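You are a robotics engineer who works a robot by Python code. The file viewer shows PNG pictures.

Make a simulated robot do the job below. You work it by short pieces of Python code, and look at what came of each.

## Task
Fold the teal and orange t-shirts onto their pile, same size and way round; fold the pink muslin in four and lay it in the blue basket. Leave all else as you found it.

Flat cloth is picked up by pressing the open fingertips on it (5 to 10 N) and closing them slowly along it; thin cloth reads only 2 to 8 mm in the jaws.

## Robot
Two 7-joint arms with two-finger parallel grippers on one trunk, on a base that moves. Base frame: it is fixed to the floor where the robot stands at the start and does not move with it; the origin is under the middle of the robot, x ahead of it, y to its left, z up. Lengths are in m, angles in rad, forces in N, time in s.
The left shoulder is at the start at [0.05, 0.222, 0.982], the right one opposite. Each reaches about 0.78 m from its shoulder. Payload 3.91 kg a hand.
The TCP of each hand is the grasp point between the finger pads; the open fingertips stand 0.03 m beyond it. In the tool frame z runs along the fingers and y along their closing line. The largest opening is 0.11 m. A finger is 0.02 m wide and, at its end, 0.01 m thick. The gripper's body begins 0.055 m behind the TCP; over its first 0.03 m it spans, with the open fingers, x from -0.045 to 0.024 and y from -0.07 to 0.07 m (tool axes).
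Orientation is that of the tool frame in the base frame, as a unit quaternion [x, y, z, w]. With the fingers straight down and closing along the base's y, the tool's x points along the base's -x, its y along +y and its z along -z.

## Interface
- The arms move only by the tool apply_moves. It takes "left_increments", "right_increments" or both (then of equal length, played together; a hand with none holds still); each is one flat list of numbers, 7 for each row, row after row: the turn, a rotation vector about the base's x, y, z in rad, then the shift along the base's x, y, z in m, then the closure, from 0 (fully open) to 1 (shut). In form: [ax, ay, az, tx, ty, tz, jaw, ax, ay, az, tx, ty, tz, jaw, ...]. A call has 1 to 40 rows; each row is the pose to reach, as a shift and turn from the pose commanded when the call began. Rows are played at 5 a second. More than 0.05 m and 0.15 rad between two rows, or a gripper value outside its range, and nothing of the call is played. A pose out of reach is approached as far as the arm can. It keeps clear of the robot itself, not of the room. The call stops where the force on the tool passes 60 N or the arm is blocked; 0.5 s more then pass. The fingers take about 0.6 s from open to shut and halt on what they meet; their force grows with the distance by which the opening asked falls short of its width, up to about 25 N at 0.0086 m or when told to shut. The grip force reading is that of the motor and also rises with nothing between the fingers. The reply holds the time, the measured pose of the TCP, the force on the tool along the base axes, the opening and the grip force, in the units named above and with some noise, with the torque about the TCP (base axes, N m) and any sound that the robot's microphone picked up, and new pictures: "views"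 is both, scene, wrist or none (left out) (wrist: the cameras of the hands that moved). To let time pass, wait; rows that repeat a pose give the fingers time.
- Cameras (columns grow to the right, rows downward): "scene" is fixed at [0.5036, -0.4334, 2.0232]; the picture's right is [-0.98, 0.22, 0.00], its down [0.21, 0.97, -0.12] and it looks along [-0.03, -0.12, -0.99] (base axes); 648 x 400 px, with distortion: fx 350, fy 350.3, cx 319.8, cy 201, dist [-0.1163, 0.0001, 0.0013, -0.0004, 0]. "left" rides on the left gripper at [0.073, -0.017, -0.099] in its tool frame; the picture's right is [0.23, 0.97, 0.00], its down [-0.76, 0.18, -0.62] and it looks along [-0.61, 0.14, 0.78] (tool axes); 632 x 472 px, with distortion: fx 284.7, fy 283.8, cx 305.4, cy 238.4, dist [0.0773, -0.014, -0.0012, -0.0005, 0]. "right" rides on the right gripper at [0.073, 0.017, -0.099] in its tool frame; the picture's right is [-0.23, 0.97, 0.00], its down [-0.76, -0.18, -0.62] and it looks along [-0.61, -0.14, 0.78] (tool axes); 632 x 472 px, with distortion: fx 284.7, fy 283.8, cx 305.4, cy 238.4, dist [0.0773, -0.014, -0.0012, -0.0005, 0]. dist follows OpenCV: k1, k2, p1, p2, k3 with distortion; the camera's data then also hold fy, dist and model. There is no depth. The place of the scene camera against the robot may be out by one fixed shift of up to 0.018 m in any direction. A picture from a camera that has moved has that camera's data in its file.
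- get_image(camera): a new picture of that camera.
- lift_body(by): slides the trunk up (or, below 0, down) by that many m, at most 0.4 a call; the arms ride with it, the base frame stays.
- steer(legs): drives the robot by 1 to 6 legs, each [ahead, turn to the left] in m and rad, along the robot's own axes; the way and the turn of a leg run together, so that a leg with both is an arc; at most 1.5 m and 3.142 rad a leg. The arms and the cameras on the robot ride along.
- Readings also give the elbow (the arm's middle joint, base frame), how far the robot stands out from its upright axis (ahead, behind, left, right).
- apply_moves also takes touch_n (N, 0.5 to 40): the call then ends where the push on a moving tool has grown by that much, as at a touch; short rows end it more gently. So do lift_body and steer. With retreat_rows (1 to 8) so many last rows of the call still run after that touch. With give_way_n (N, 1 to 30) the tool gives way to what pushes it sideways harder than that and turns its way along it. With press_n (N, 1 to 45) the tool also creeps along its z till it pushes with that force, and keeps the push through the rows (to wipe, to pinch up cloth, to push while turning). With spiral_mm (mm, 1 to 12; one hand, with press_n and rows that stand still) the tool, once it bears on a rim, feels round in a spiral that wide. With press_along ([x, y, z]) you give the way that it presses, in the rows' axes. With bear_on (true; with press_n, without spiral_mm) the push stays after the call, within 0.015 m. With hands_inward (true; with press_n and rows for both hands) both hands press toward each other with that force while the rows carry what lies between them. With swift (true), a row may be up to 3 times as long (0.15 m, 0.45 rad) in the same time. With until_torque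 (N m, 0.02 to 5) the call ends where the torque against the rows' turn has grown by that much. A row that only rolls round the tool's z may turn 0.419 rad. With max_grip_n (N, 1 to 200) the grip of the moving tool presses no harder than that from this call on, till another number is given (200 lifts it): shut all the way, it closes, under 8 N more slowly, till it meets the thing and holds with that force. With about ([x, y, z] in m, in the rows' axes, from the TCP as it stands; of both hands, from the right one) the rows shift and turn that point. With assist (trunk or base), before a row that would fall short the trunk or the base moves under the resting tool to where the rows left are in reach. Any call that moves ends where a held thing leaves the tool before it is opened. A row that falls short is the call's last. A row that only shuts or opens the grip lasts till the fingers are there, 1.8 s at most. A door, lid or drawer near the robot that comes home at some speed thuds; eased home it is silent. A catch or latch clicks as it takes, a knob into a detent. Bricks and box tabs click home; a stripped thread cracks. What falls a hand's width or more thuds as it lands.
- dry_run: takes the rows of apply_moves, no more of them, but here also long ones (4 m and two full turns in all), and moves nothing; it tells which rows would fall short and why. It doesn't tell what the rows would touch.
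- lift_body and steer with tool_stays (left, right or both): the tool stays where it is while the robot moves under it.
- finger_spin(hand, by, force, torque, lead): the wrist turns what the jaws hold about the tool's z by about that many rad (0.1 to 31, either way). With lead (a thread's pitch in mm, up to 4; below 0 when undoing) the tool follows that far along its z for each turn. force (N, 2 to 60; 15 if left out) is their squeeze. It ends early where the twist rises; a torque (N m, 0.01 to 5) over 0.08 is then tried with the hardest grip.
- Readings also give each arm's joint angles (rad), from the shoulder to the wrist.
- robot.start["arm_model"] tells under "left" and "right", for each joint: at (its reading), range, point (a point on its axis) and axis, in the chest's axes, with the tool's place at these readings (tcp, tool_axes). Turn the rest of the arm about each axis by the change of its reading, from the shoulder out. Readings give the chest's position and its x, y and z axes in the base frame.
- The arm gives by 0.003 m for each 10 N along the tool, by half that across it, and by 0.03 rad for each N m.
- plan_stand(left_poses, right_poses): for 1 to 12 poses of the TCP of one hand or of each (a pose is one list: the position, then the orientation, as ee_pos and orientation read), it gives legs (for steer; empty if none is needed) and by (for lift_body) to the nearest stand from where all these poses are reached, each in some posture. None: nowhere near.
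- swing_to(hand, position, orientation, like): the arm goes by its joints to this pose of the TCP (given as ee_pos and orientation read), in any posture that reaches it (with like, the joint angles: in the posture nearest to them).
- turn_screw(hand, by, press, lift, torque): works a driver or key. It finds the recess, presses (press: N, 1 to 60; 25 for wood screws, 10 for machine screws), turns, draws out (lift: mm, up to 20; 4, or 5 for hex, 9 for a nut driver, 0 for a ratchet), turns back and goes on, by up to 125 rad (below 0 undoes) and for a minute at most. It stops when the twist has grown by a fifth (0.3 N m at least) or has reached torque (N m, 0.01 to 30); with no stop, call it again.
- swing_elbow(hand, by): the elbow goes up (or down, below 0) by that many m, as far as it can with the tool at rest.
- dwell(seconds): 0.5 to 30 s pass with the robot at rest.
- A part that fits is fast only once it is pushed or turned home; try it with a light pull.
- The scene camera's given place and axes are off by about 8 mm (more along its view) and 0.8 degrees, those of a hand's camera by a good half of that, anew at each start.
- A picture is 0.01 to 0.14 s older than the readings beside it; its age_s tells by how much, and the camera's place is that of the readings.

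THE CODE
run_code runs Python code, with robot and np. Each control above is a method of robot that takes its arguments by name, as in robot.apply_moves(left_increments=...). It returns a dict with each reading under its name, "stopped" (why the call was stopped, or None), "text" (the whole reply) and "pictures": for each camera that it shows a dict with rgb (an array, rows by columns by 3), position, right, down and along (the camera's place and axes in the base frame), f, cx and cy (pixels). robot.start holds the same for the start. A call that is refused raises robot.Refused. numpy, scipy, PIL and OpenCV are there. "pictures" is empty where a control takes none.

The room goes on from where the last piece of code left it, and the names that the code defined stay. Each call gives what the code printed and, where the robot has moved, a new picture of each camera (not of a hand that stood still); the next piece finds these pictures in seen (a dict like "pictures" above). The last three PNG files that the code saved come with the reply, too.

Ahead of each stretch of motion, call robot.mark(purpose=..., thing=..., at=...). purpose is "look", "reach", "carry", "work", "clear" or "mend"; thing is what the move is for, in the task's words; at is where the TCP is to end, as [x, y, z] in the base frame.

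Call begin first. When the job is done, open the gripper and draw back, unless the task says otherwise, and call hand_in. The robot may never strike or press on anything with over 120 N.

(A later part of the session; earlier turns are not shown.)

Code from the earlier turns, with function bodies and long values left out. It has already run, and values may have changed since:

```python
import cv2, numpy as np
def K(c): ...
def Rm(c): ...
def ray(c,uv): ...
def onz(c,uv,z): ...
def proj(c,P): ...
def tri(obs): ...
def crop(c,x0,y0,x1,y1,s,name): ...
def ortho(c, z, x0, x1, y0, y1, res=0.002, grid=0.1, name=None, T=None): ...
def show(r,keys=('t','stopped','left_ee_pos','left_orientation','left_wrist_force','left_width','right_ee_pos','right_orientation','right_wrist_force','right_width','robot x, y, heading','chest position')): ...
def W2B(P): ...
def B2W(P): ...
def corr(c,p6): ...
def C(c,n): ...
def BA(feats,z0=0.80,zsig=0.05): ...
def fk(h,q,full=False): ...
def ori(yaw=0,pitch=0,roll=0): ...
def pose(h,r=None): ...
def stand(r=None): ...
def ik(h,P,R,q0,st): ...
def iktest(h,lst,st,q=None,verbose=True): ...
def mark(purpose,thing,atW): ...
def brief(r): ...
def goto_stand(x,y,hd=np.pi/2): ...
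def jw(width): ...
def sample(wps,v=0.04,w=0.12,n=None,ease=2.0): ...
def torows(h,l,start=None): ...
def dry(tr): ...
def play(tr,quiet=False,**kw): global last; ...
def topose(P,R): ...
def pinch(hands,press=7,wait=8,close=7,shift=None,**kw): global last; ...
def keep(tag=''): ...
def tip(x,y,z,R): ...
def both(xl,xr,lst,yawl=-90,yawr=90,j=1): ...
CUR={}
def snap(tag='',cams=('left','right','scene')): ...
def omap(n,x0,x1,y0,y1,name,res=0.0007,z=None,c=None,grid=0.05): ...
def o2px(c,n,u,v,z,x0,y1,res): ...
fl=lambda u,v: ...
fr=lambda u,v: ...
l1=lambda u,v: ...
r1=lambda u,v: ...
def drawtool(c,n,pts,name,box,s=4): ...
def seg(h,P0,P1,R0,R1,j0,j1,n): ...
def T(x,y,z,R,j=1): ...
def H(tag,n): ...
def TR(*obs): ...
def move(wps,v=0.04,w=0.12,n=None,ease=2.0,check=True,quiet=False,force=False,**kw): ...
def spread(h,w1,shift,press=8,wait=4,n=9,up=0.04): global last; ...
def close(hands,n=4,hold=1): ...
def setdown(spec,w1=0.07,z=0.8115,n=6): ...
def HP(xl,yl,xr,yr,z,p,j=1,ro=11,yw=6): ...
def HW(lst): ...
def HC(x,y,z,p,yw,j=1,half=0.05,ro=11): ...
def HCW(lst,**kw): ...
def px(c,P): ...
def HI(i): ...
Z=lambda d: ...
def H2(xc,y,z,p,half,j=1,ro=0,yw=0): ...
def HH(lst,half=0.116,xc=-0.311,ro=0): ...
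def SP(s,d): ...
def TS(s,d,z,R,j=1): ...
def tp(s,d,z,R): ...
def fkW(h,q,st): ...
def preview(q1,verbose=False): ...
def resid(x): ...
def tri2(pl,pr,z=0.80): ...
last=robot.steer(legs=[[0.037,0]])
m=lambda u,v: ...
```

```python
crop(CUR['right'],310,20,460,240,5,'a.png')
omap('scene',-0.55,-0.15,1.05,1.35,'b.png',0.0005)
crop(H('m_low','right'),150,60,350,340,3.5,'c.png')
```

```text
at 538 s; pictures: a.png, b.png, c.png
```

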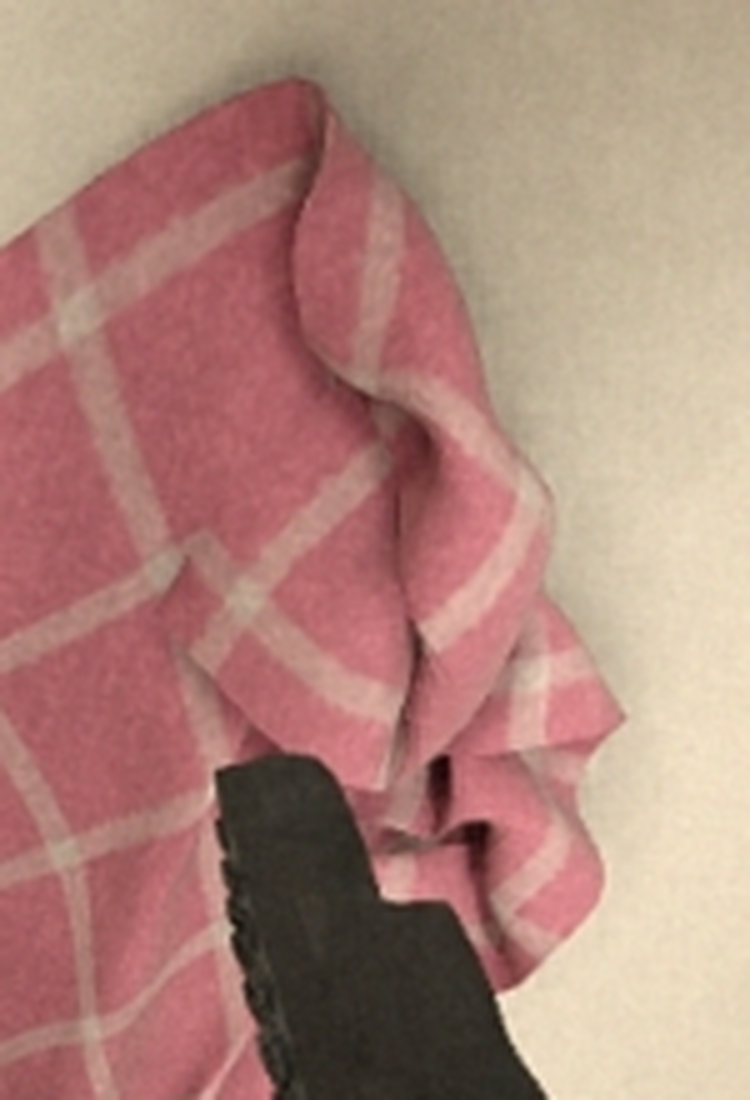

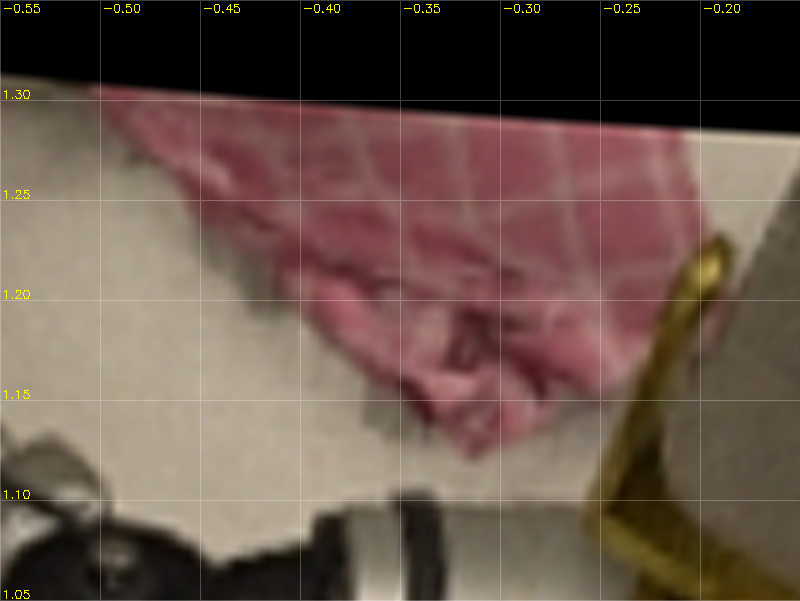

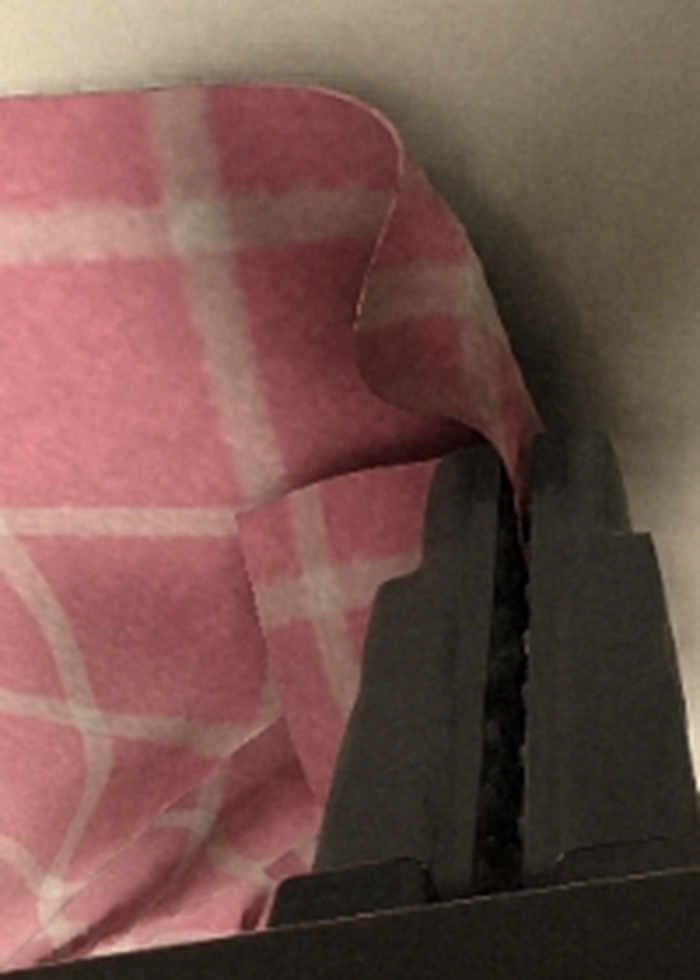

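```python
Rk=ori(103,0,3)
mark('reach','pink muslin',tip(-0.234,1.314,0.782,Rk))
move({'right':[T(-0.23,1.30,0.89,ori(99,0,2),jw(0.048)),T(-0.234,1.314,0.835,Rk,jw(0.046))]},v=0.035)
snap('m_k2')
omap('right',-0.35,-0.12,1.2,1.4,'c.png',0.0003,grid=0.02)
crop(CUR['right'],0,0,632,472,1.5,'b.png')
```

```text
DRY: every row is in reach
t=540.2 stopped=None
 left P=[-0.5121  1.2996  0.8299] z=[ 0.09 -0.01 -1.  ] y=[0.08 1.   0.  ] F=[0.1 0.  1.1] w=0.0021 gf=19.9 q=[ 1.19  0.64 -1.29  1.27  1.34 -1.48 -1.06]
 right P=[-0.2322  1.3137  0.8642] z=[-0.05  0.   -1.  ] y=[ 0.22 -0.98 -0.01] F=[ 1.1 -1.2  1.2] w=0.0477 gf=0.1 q=[ 1.39  0.22 -1.52  1.07  1.44 -1.46 -0.95] 
 stand [-0.29   0.768  1.128  1.566] right joints allow a turn about the tool's z of: [4.014, -1.92]
at 540 s; pictures: scene, right, c.png, b.png
```

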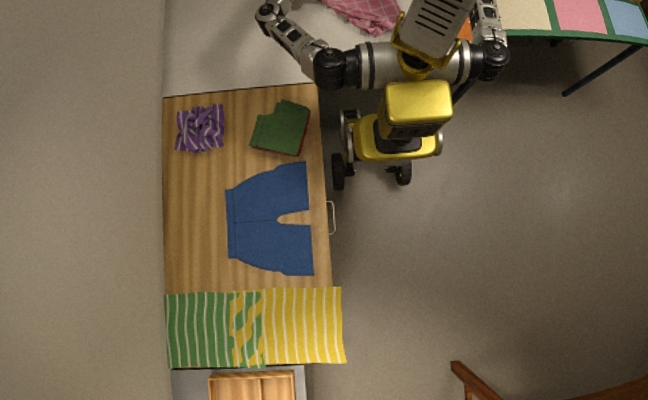

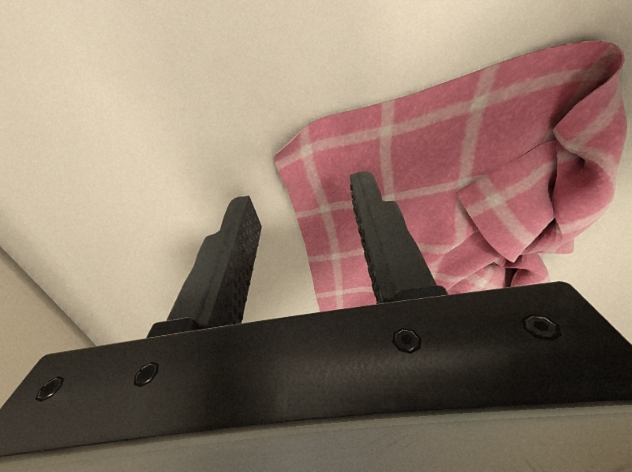

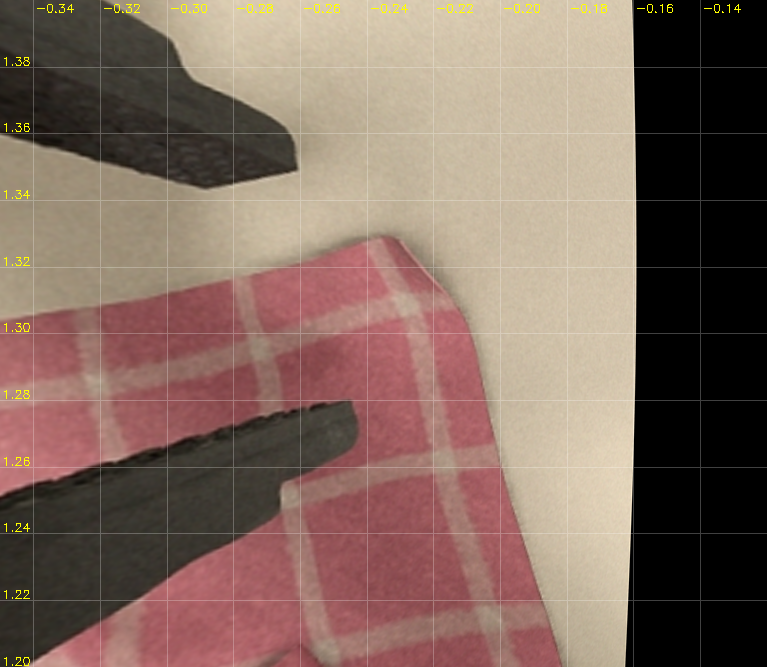

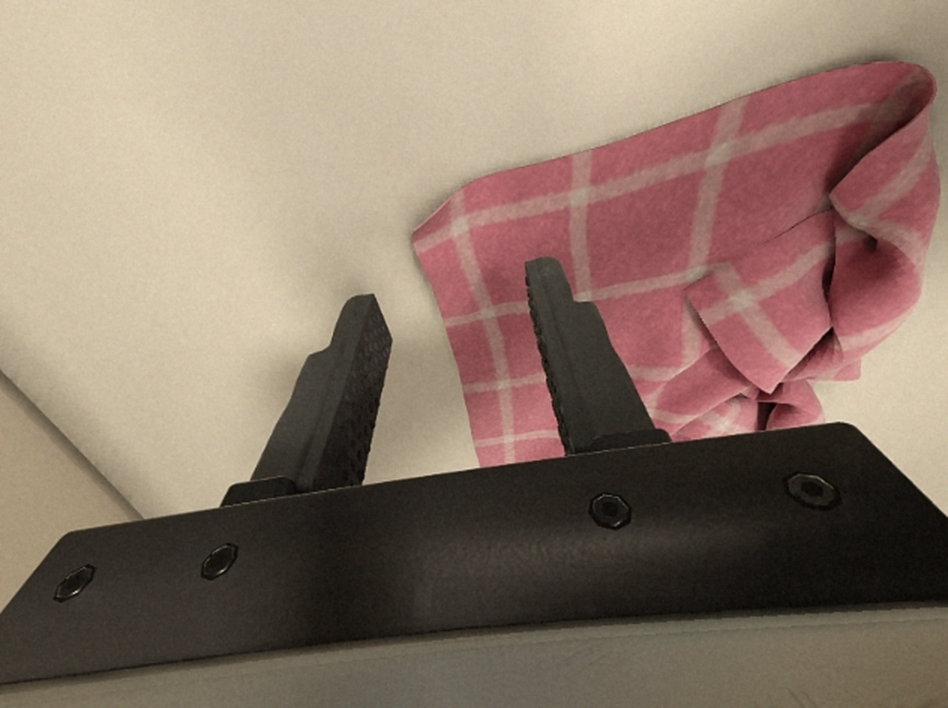

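```python
move({'right':[T(-0.231,1.315,0.7815,Rk,jw(0.046))]},v=0.02,quiet=True)
pinch(['right'],press=7,wait=3,close=7,shift={'right':np.array([0.003,-0.014,0])})
snap('m_k2p',('right',))
crop(CUR['right'],0,0,632,472,1.5,'b.png')
```

```text
DRY: every row is in reach
t=544.1 stopped=None
 left P=[-0.5122  1.2993  0.83  ] z=[ 0.09 -0.01 -1.  ] y=[0.08 1.   0.  ] F=[0.1 0.  1.1] w=0.0021 gf=19.9 q=[ 1.18  0.64 -1.29  1.27  1.34 -1.48 -1.06]
 right P=[-0.2269  1.3019  0.8117] z=[-0.05 -0.   -1.  ] y=[ 0.23 -0.97 -0.01] F=[1.7 0.2 7.4] w=0.0023 gf=25.4 q=[ 1.31  0.24 -1.56  1.09  1.41 -1.37 -0.95] 
 stand [-0.29   0.768  1.128  1.566] right joints allow a turn about the tool's z of: [4.014, -1.92]
at 544 s; pictures: scene, right, b.png
```

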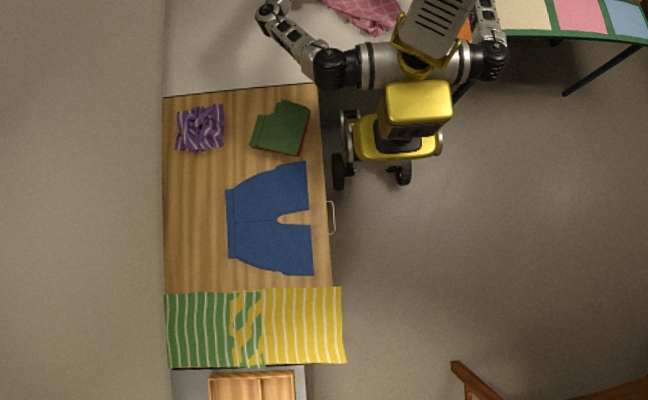

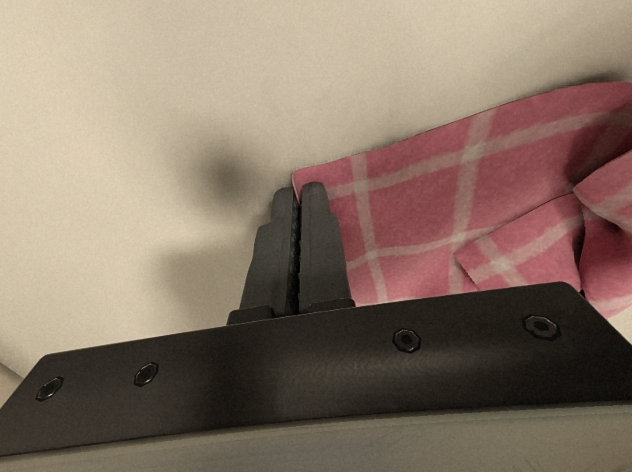

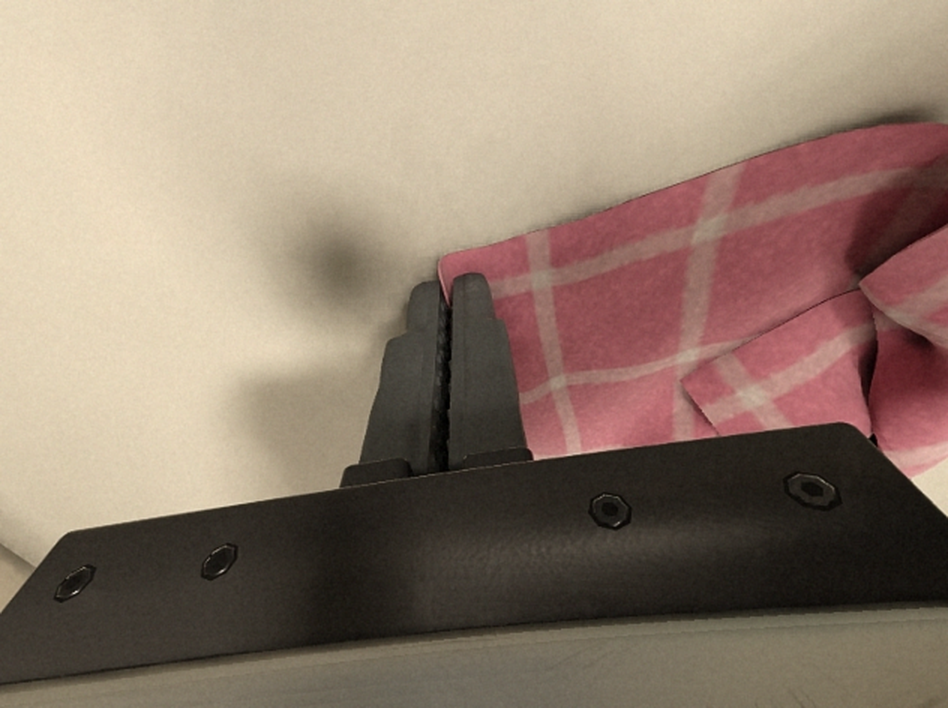

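```python
def HM(lst,xc=-0.368,half=0.141,ro=4):
    return HW([(xc-(r[1] if len(r)>1 else half),y,xc+(r[1] if len(r)>1 else half),y,z,p,(r[0] if len(r)>0 else 1),ro,0) for (y,z,p,*r) in lst])
mark('work','pink muslin',np.array([-0.23,1.21,1.17]))
move(HM([(1.295,0.83,0),(1.25,0.98,15),(1.22,1.14,32)]),v=0.04)
snap('m_hang')
crop(CUR['left'],0,0,632,472,1.5,'a.png'); crop(CUR['right'],0,0,632,472,1.5,'b.png')
```

```text
DRY: every row is in reach
t=546.9 stopped=None
 left P=[-0.5116  1.2044  1.1658] z=[ 0.08  0.53 -0.84] y=[0.   0.85 0.53] F=[-0.4 -0.7 -1.4] w=0.0021 gf=20.1 q=[ 1.7   0.94 -0.99  2.01  1.48 -1.82 -0.58]
 right P=[-0.2247  1.2031  1.1627] z=[-0.07  0.53 -0.85] y=[ 0.   -0.85 -0.53] F=[ 0.7 -0.2 -0.7] w=0.0023 gf=24.9 q=[ 1.9   0.5  -1.25  1.9   1.45 -1.76 -0.21] 
 stand [-0.29   0.769  1.13   1.566] left joints allow a turn about the tool's z of: [2.443, -3.491] right joints allow a turn about the tool's z of: [3.142, -2.793]
at 547 s; pictures: scene, right, left, a.png, b.png
```

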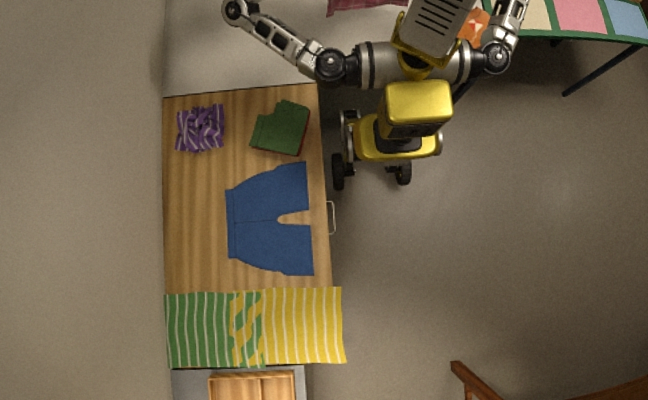

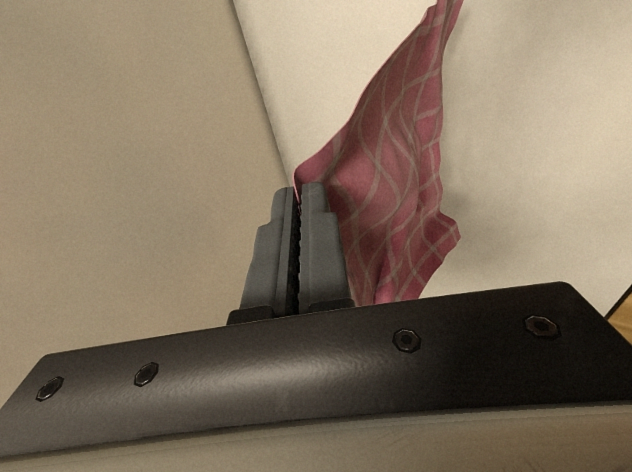

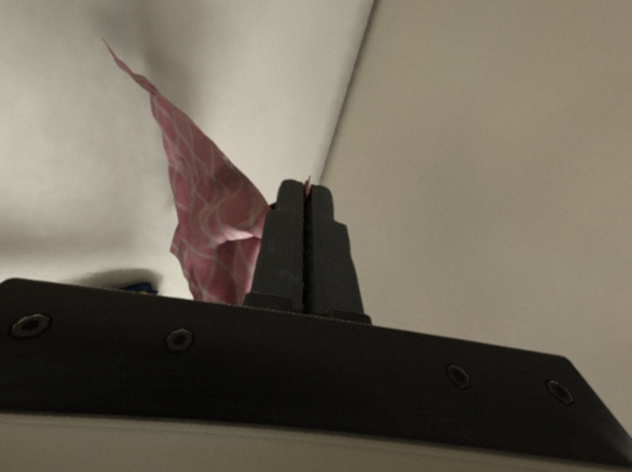

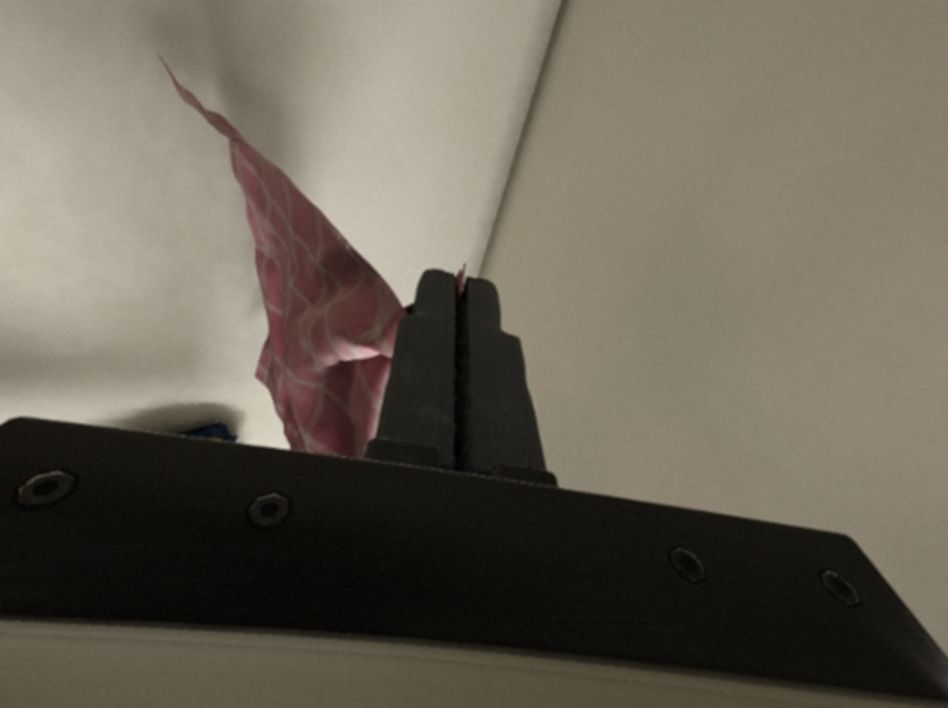

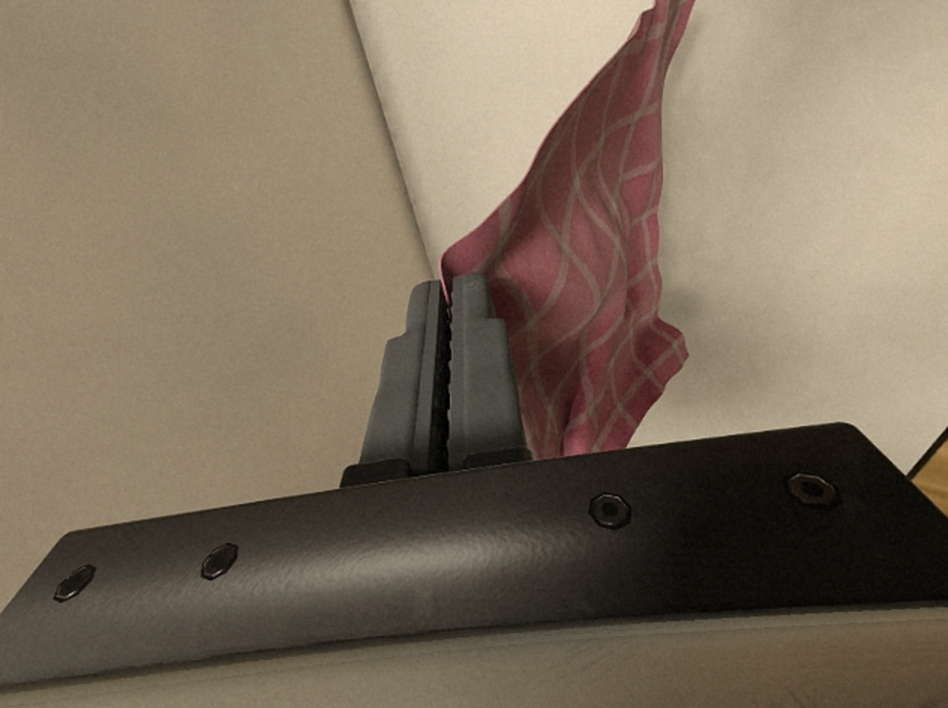

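```python
crop(CUR['scene'],300,0,440,50,7,'a.png')
try:
    TR((CUR['left'],(103,38)),(CUR['right'],(459,238)))
    TR((CUR['left'],(103,38)),(CUR['scene'],(326,16)))
    TR((CUR['right'],(459,238)),(CUR['scene'],(326,16)))
except Exception as e: print(e)
crop(CUR['right'],380,0,500,320,3,'b.png'); crop(CUR['left'],80,20,280,320,3,'c.png')
```

```text
[-0.4969  1.1675  0.8629] [[1.3, 0.2], [0.7, 0.1]]
[-0.481   1.1708  0.884 ] [[13.8, 28.7], [-5.3, 2.6]]
[-0.4615  1.1663  0.9012] [[-0.9, 0.4], [0.2, 0.3]]
at 547 s; pictures: a.png, b.png, c.png
```

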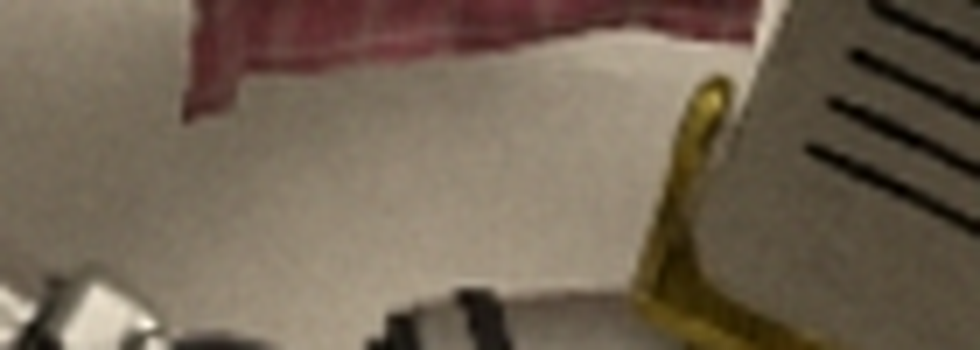

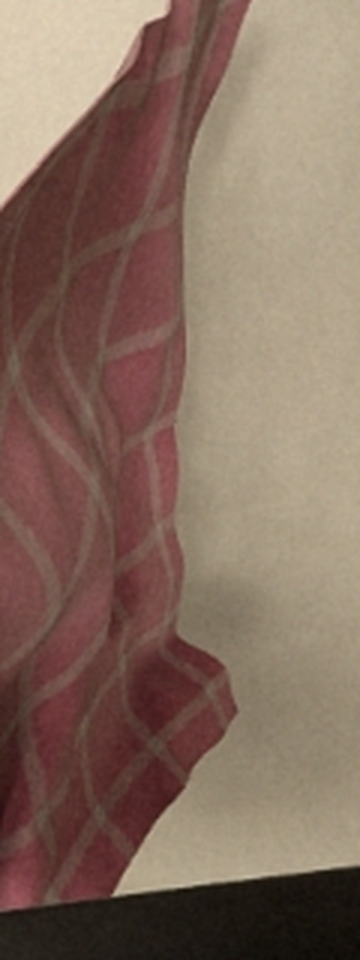

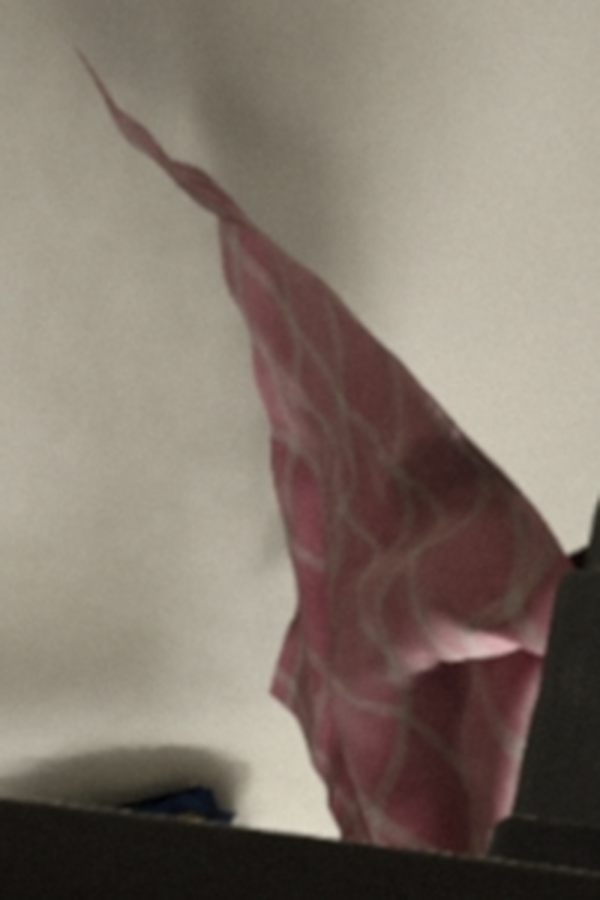

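```python
print({k:last[k] for k in last if 'trunk' in k or 'stands' in k})
wp=HM([(1.15,1.105,27),(1.125,1.07,24),(1.17,1.02,20),(1.26,0.94,15),(1.345,0.88,12)],xc=-0.335)
tr=sample(wp,0.025); r=dry(tr); print(len(tr['left']))
```

```text
{'trunk travel left (down, up)': [-0.371, 0.112], 'stands out': [0.46, 0.29, 0.52, 0.41]}
DRY: every row is in reach
19
at 549 s; pictures: scene
```

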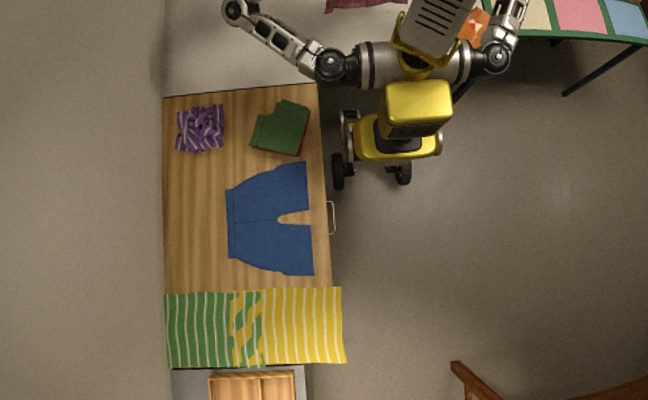

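```python
mark('work','pink muslin',wp['right'][-1][0])
play(tr)
snap('m_lay1')
omap('left',-0.6,-0.1,1.0,1.4,'a.png',0.0006); omap('right',-0.6,-0.1,1.0,1.4,'b.png',0.0006); omap('scene',-0.6,-0.1,1.0,1.4,'c.png',0.0006)
```

```text
t=553.3 stopped=None
 left P=[-0.4775  1.3388  0.9083] z=[ 0.06  0.21 -0.98] y=[0.   0.98 0.21] F=[ 0.9 -2.1  1. ] w=0.0021 gf=19.7 q=[ 1.38  0.6  -1.37  1.35  1.3  -1.42 -0.85]
 right P=[-0.1916  1.339   0.9085] z=[-0.07  0.21 -0.98] y=[ 0.   -0.98 -0.21] F=[ 0.1 -0.3  1.1] w=0.0023 gf=24.9 q=[ 1.46  0.4  -1.51  1.27  1.35 -1.37 -0.7 ] 
 stand [-0.29   0.768  1.13   1.566] left joints allow a turn about the tool's z of: [2.094, -4.712] right joints allow a turn about the tool's z of: [4.538, -2.269]
at 553 s; pictures: scene, right, left, a.png, b.png, c.png
```

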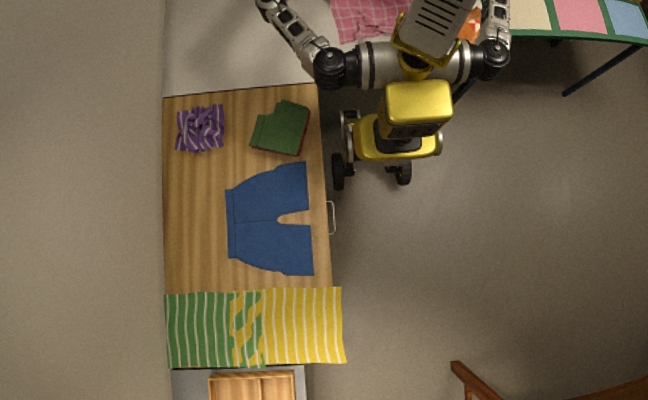

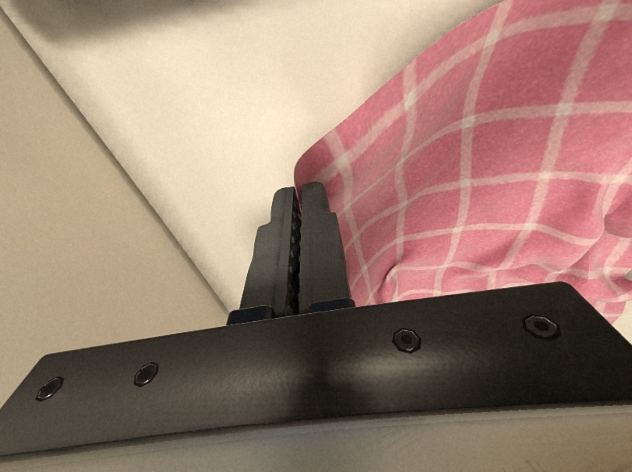

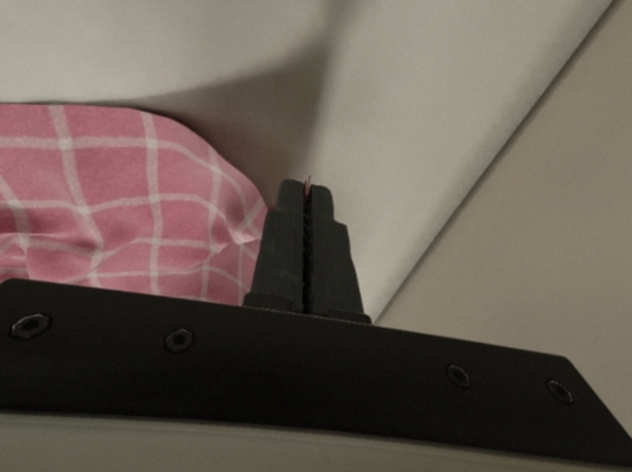

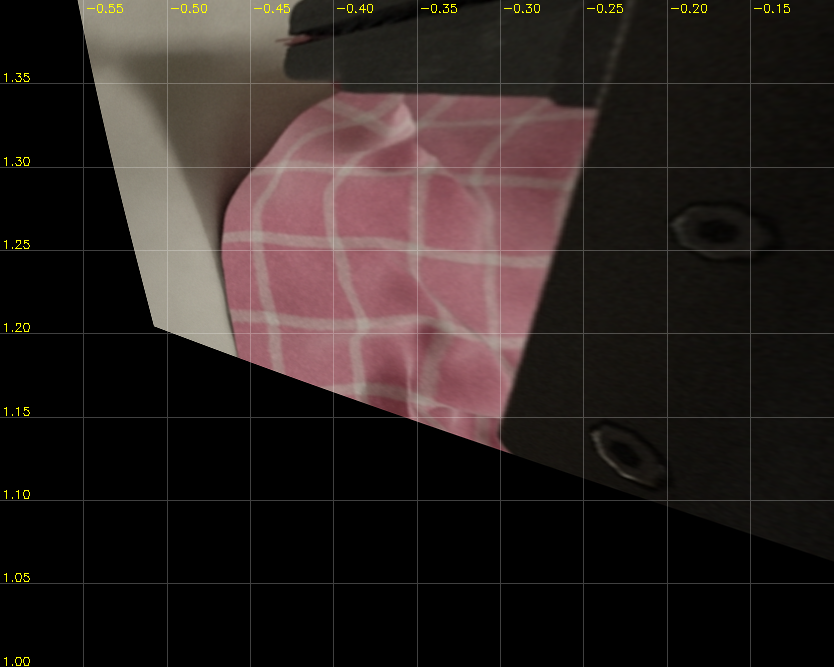

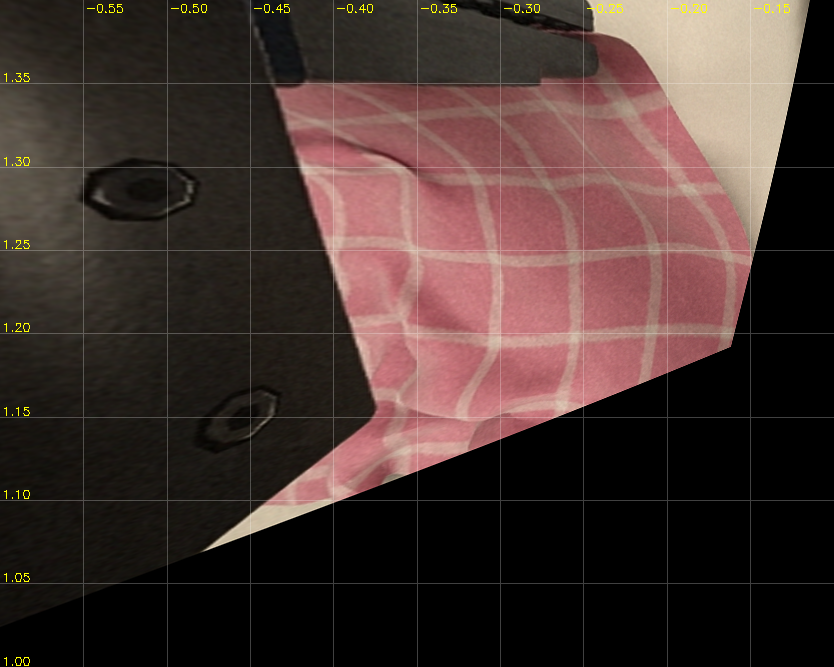

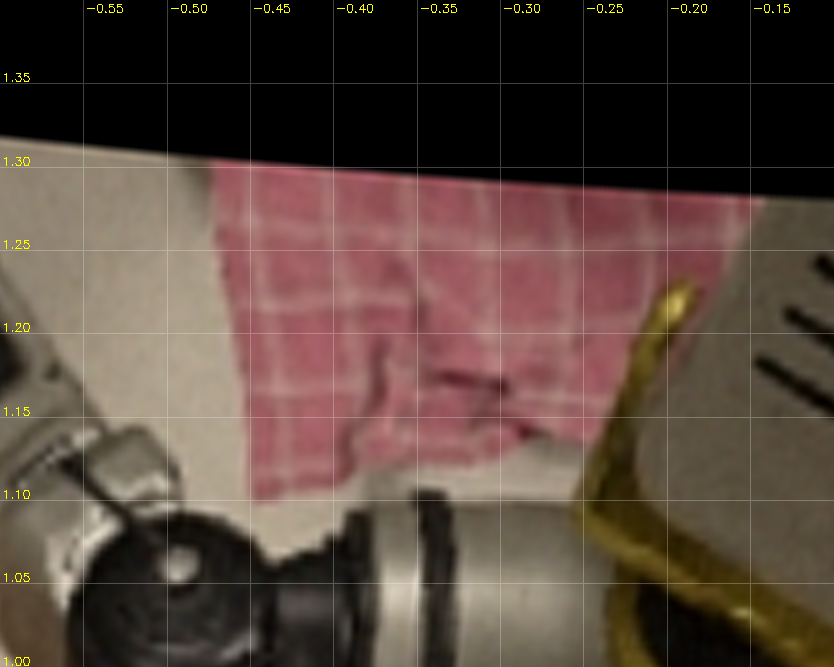

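```python
wp=HM([(1.325,0.897,5),(1.295,0.908,-4)],xc=-0.332)
mark('work','pink muslin',wp['right'][-1][0])
move(wp,v=0.02,w=0.1)
snap('m_lay2')
omap('left',-0.6,-0.1,1.0,1.4,'a.png',0.0006); omap('right',-0.5,-0.1,1.0,1.32,'b.png',0.0004); crop(CUR['right'],300,0,632,320,3,'c.png')
```

```text
DRY: every row is in reach
t=554.8 stopped=None
 left P=[-0.475   1.2972  0.9386] z=[ 0.07 -0.07 -0.99] y=[-0.    1.   -0.07] F=[ 0.5  2.  -0.5] w=0.0021 gf=19.8 q=[ 1.43  0.57 -1.33  1.29  1.51 -1.7  -0.86]
 right P=[-0.1889  1.2971  0.9386] z=[-0.07 -0.07 -1.  ] y=[-0.   -1.    0.07] F=[-0.3  1.   0.1] w=0.0023 gf=24.5 q=[ 1.49  0.38 -1.44  1.22  1.57 -1.63 -0.73] 
 stand [-0.289  0.768  1.13   1.566] left joints allow a turn about the tool's z of: [2.094, -3.84] right joints allow a turn about the tool's z of: [3.665, -2.269]
at 555 s; pictures: scene, right, left, a.png, b.png, c.png
```

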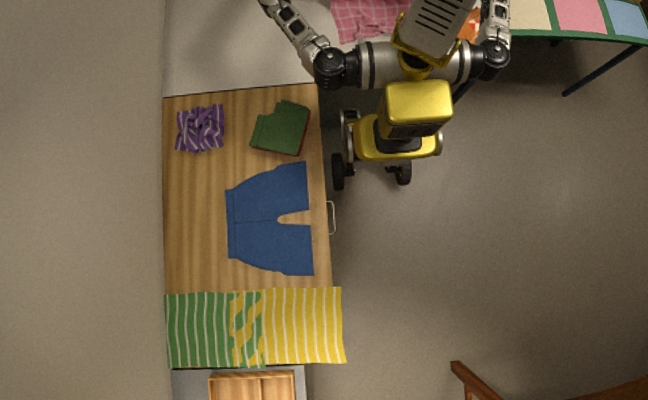

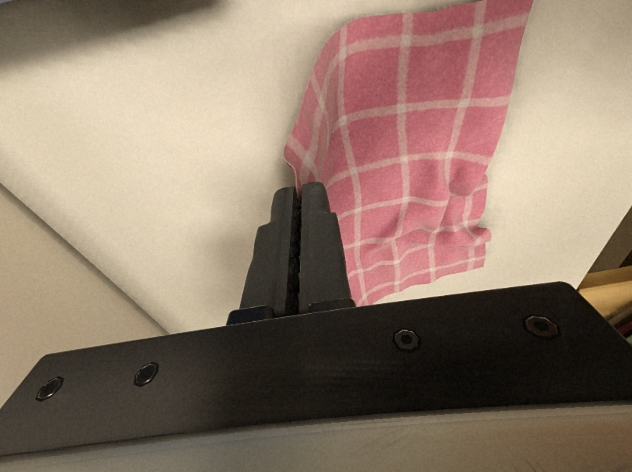

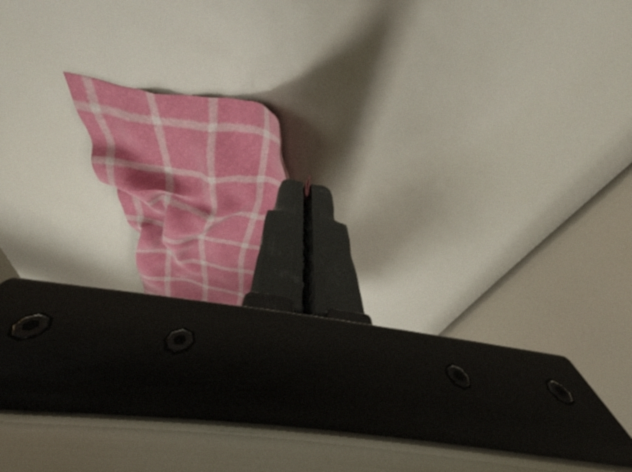

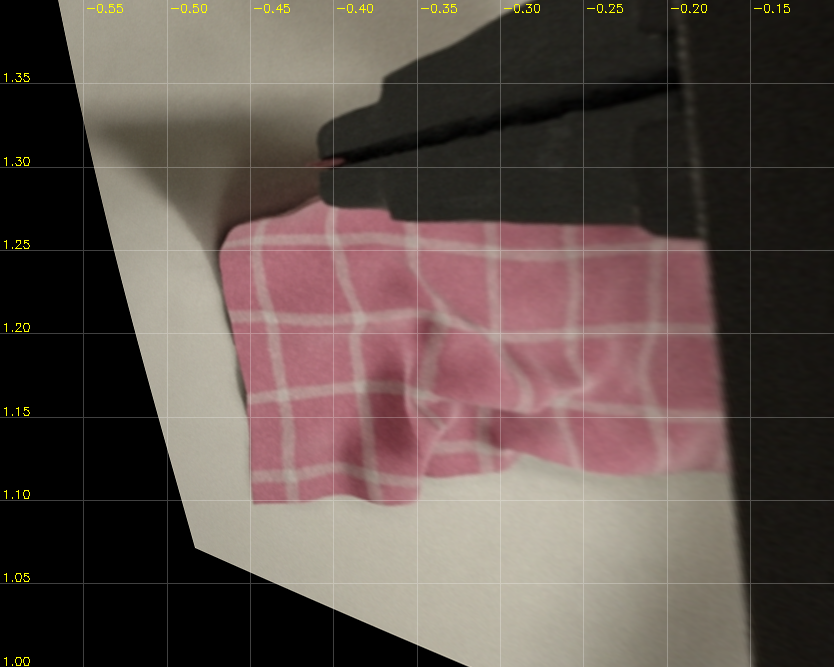

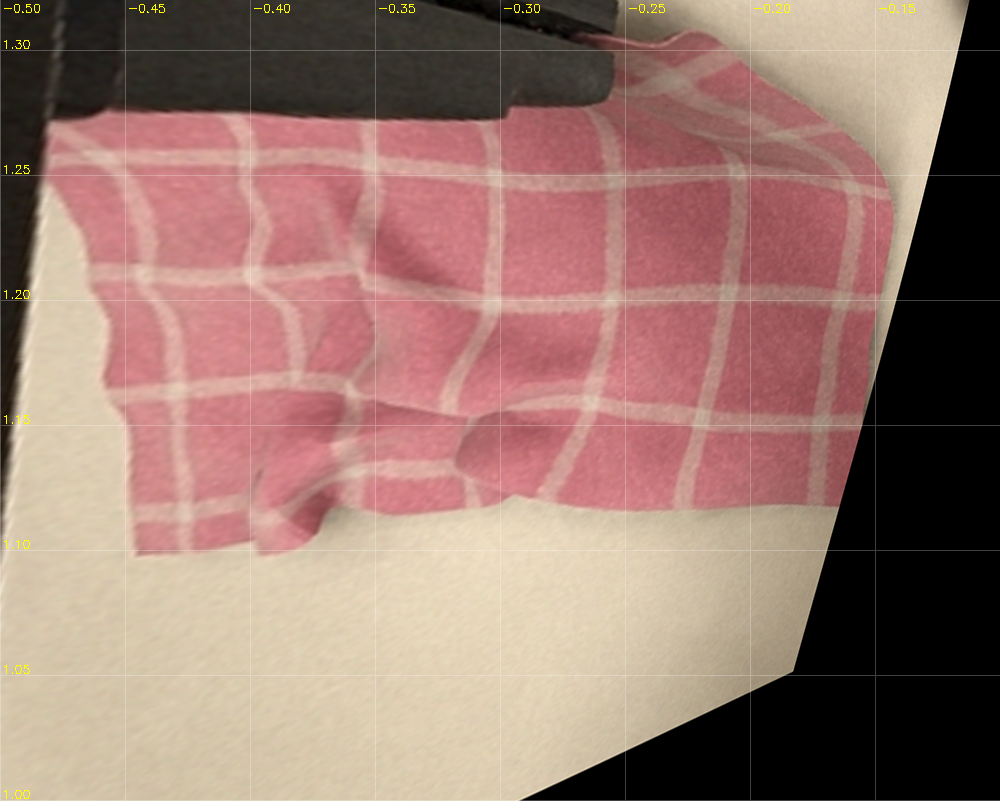

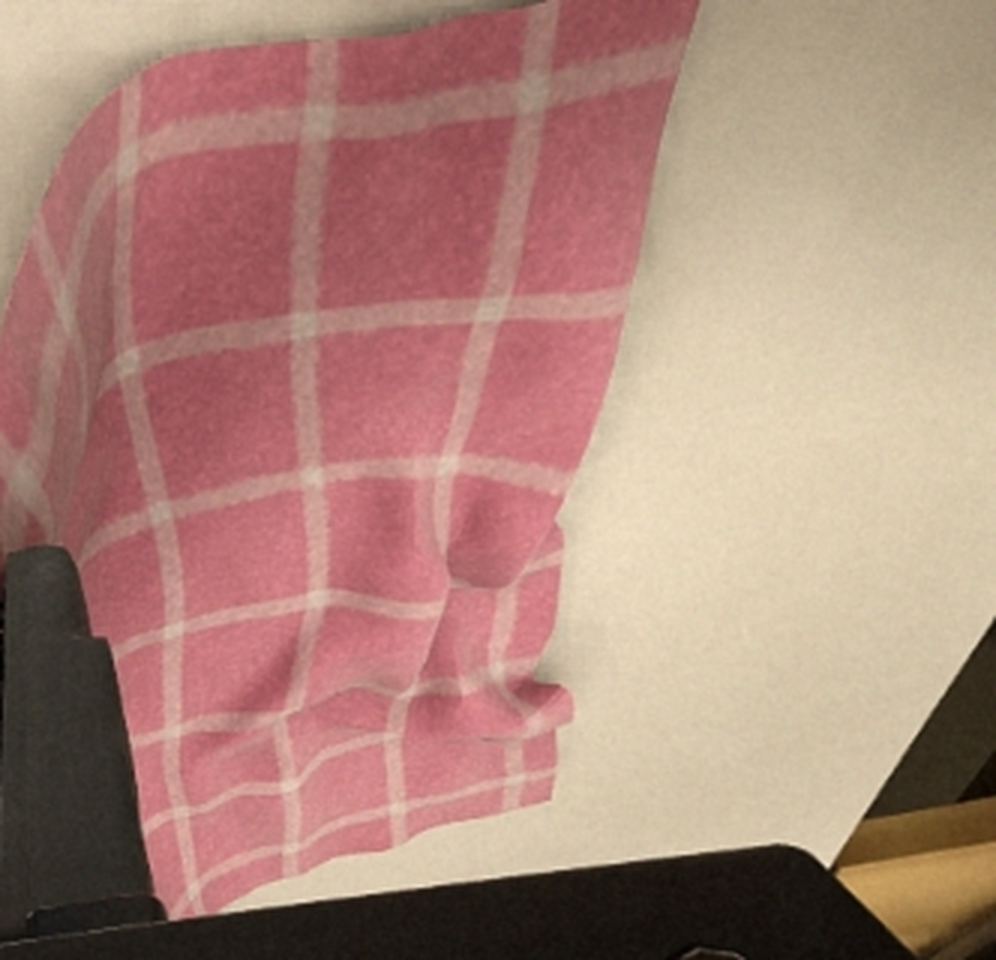

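```python
wp=HM([(1.22,0.99,8),(1.145,1.09,20),(1.115,1.135,25)],xc=-0.332,half=0.143)
mark('mend','pink muslin',wp['right'][-1][0])
move(wp,v=0.035)
snap('m_hang2')
crop(CUR['left'],0,0,632,472,1.5,'a.png'); crop(CUR['right'],0,0,632,472,1.5,'b.png'); crop(CUR['scene'],300,0,440,60,7,'c.png')
```

```text
DRY: every row is in reach
t=557.4 stopped=None
 left P=[-0.4773  1.1018  1.1621] z=[ 0.07  0.42 -0.91] y=[-0.    0.91  0.42] F=[-0.4 -0.2 -1.3] w=0.0021 gf=20.3 q=[ 1.98  0.97 -1.14  2.24  1.84 -1.83 -0.26]
 right P=[-0.187   1.1021  1.1615] z=[-0.07  0.42 -0.91] y=[-0.   -0.91 -0.42] F=[-0.6  0.5  0.8] w=0.0023 gf=24.4 q=[ 2.07  0.67 -1.26  2.17  1.82 -1.76 -0.03] 
 stand [-0.29   0.768  1.129  1.566] left joints allow a turn about the tool's z of: [2.793, -3.316] right joints allow a turn about the tool's z of: [3.142, -2.967]
at 557 s; pictures: scene, right, left, a.png, b.png, c.png
```

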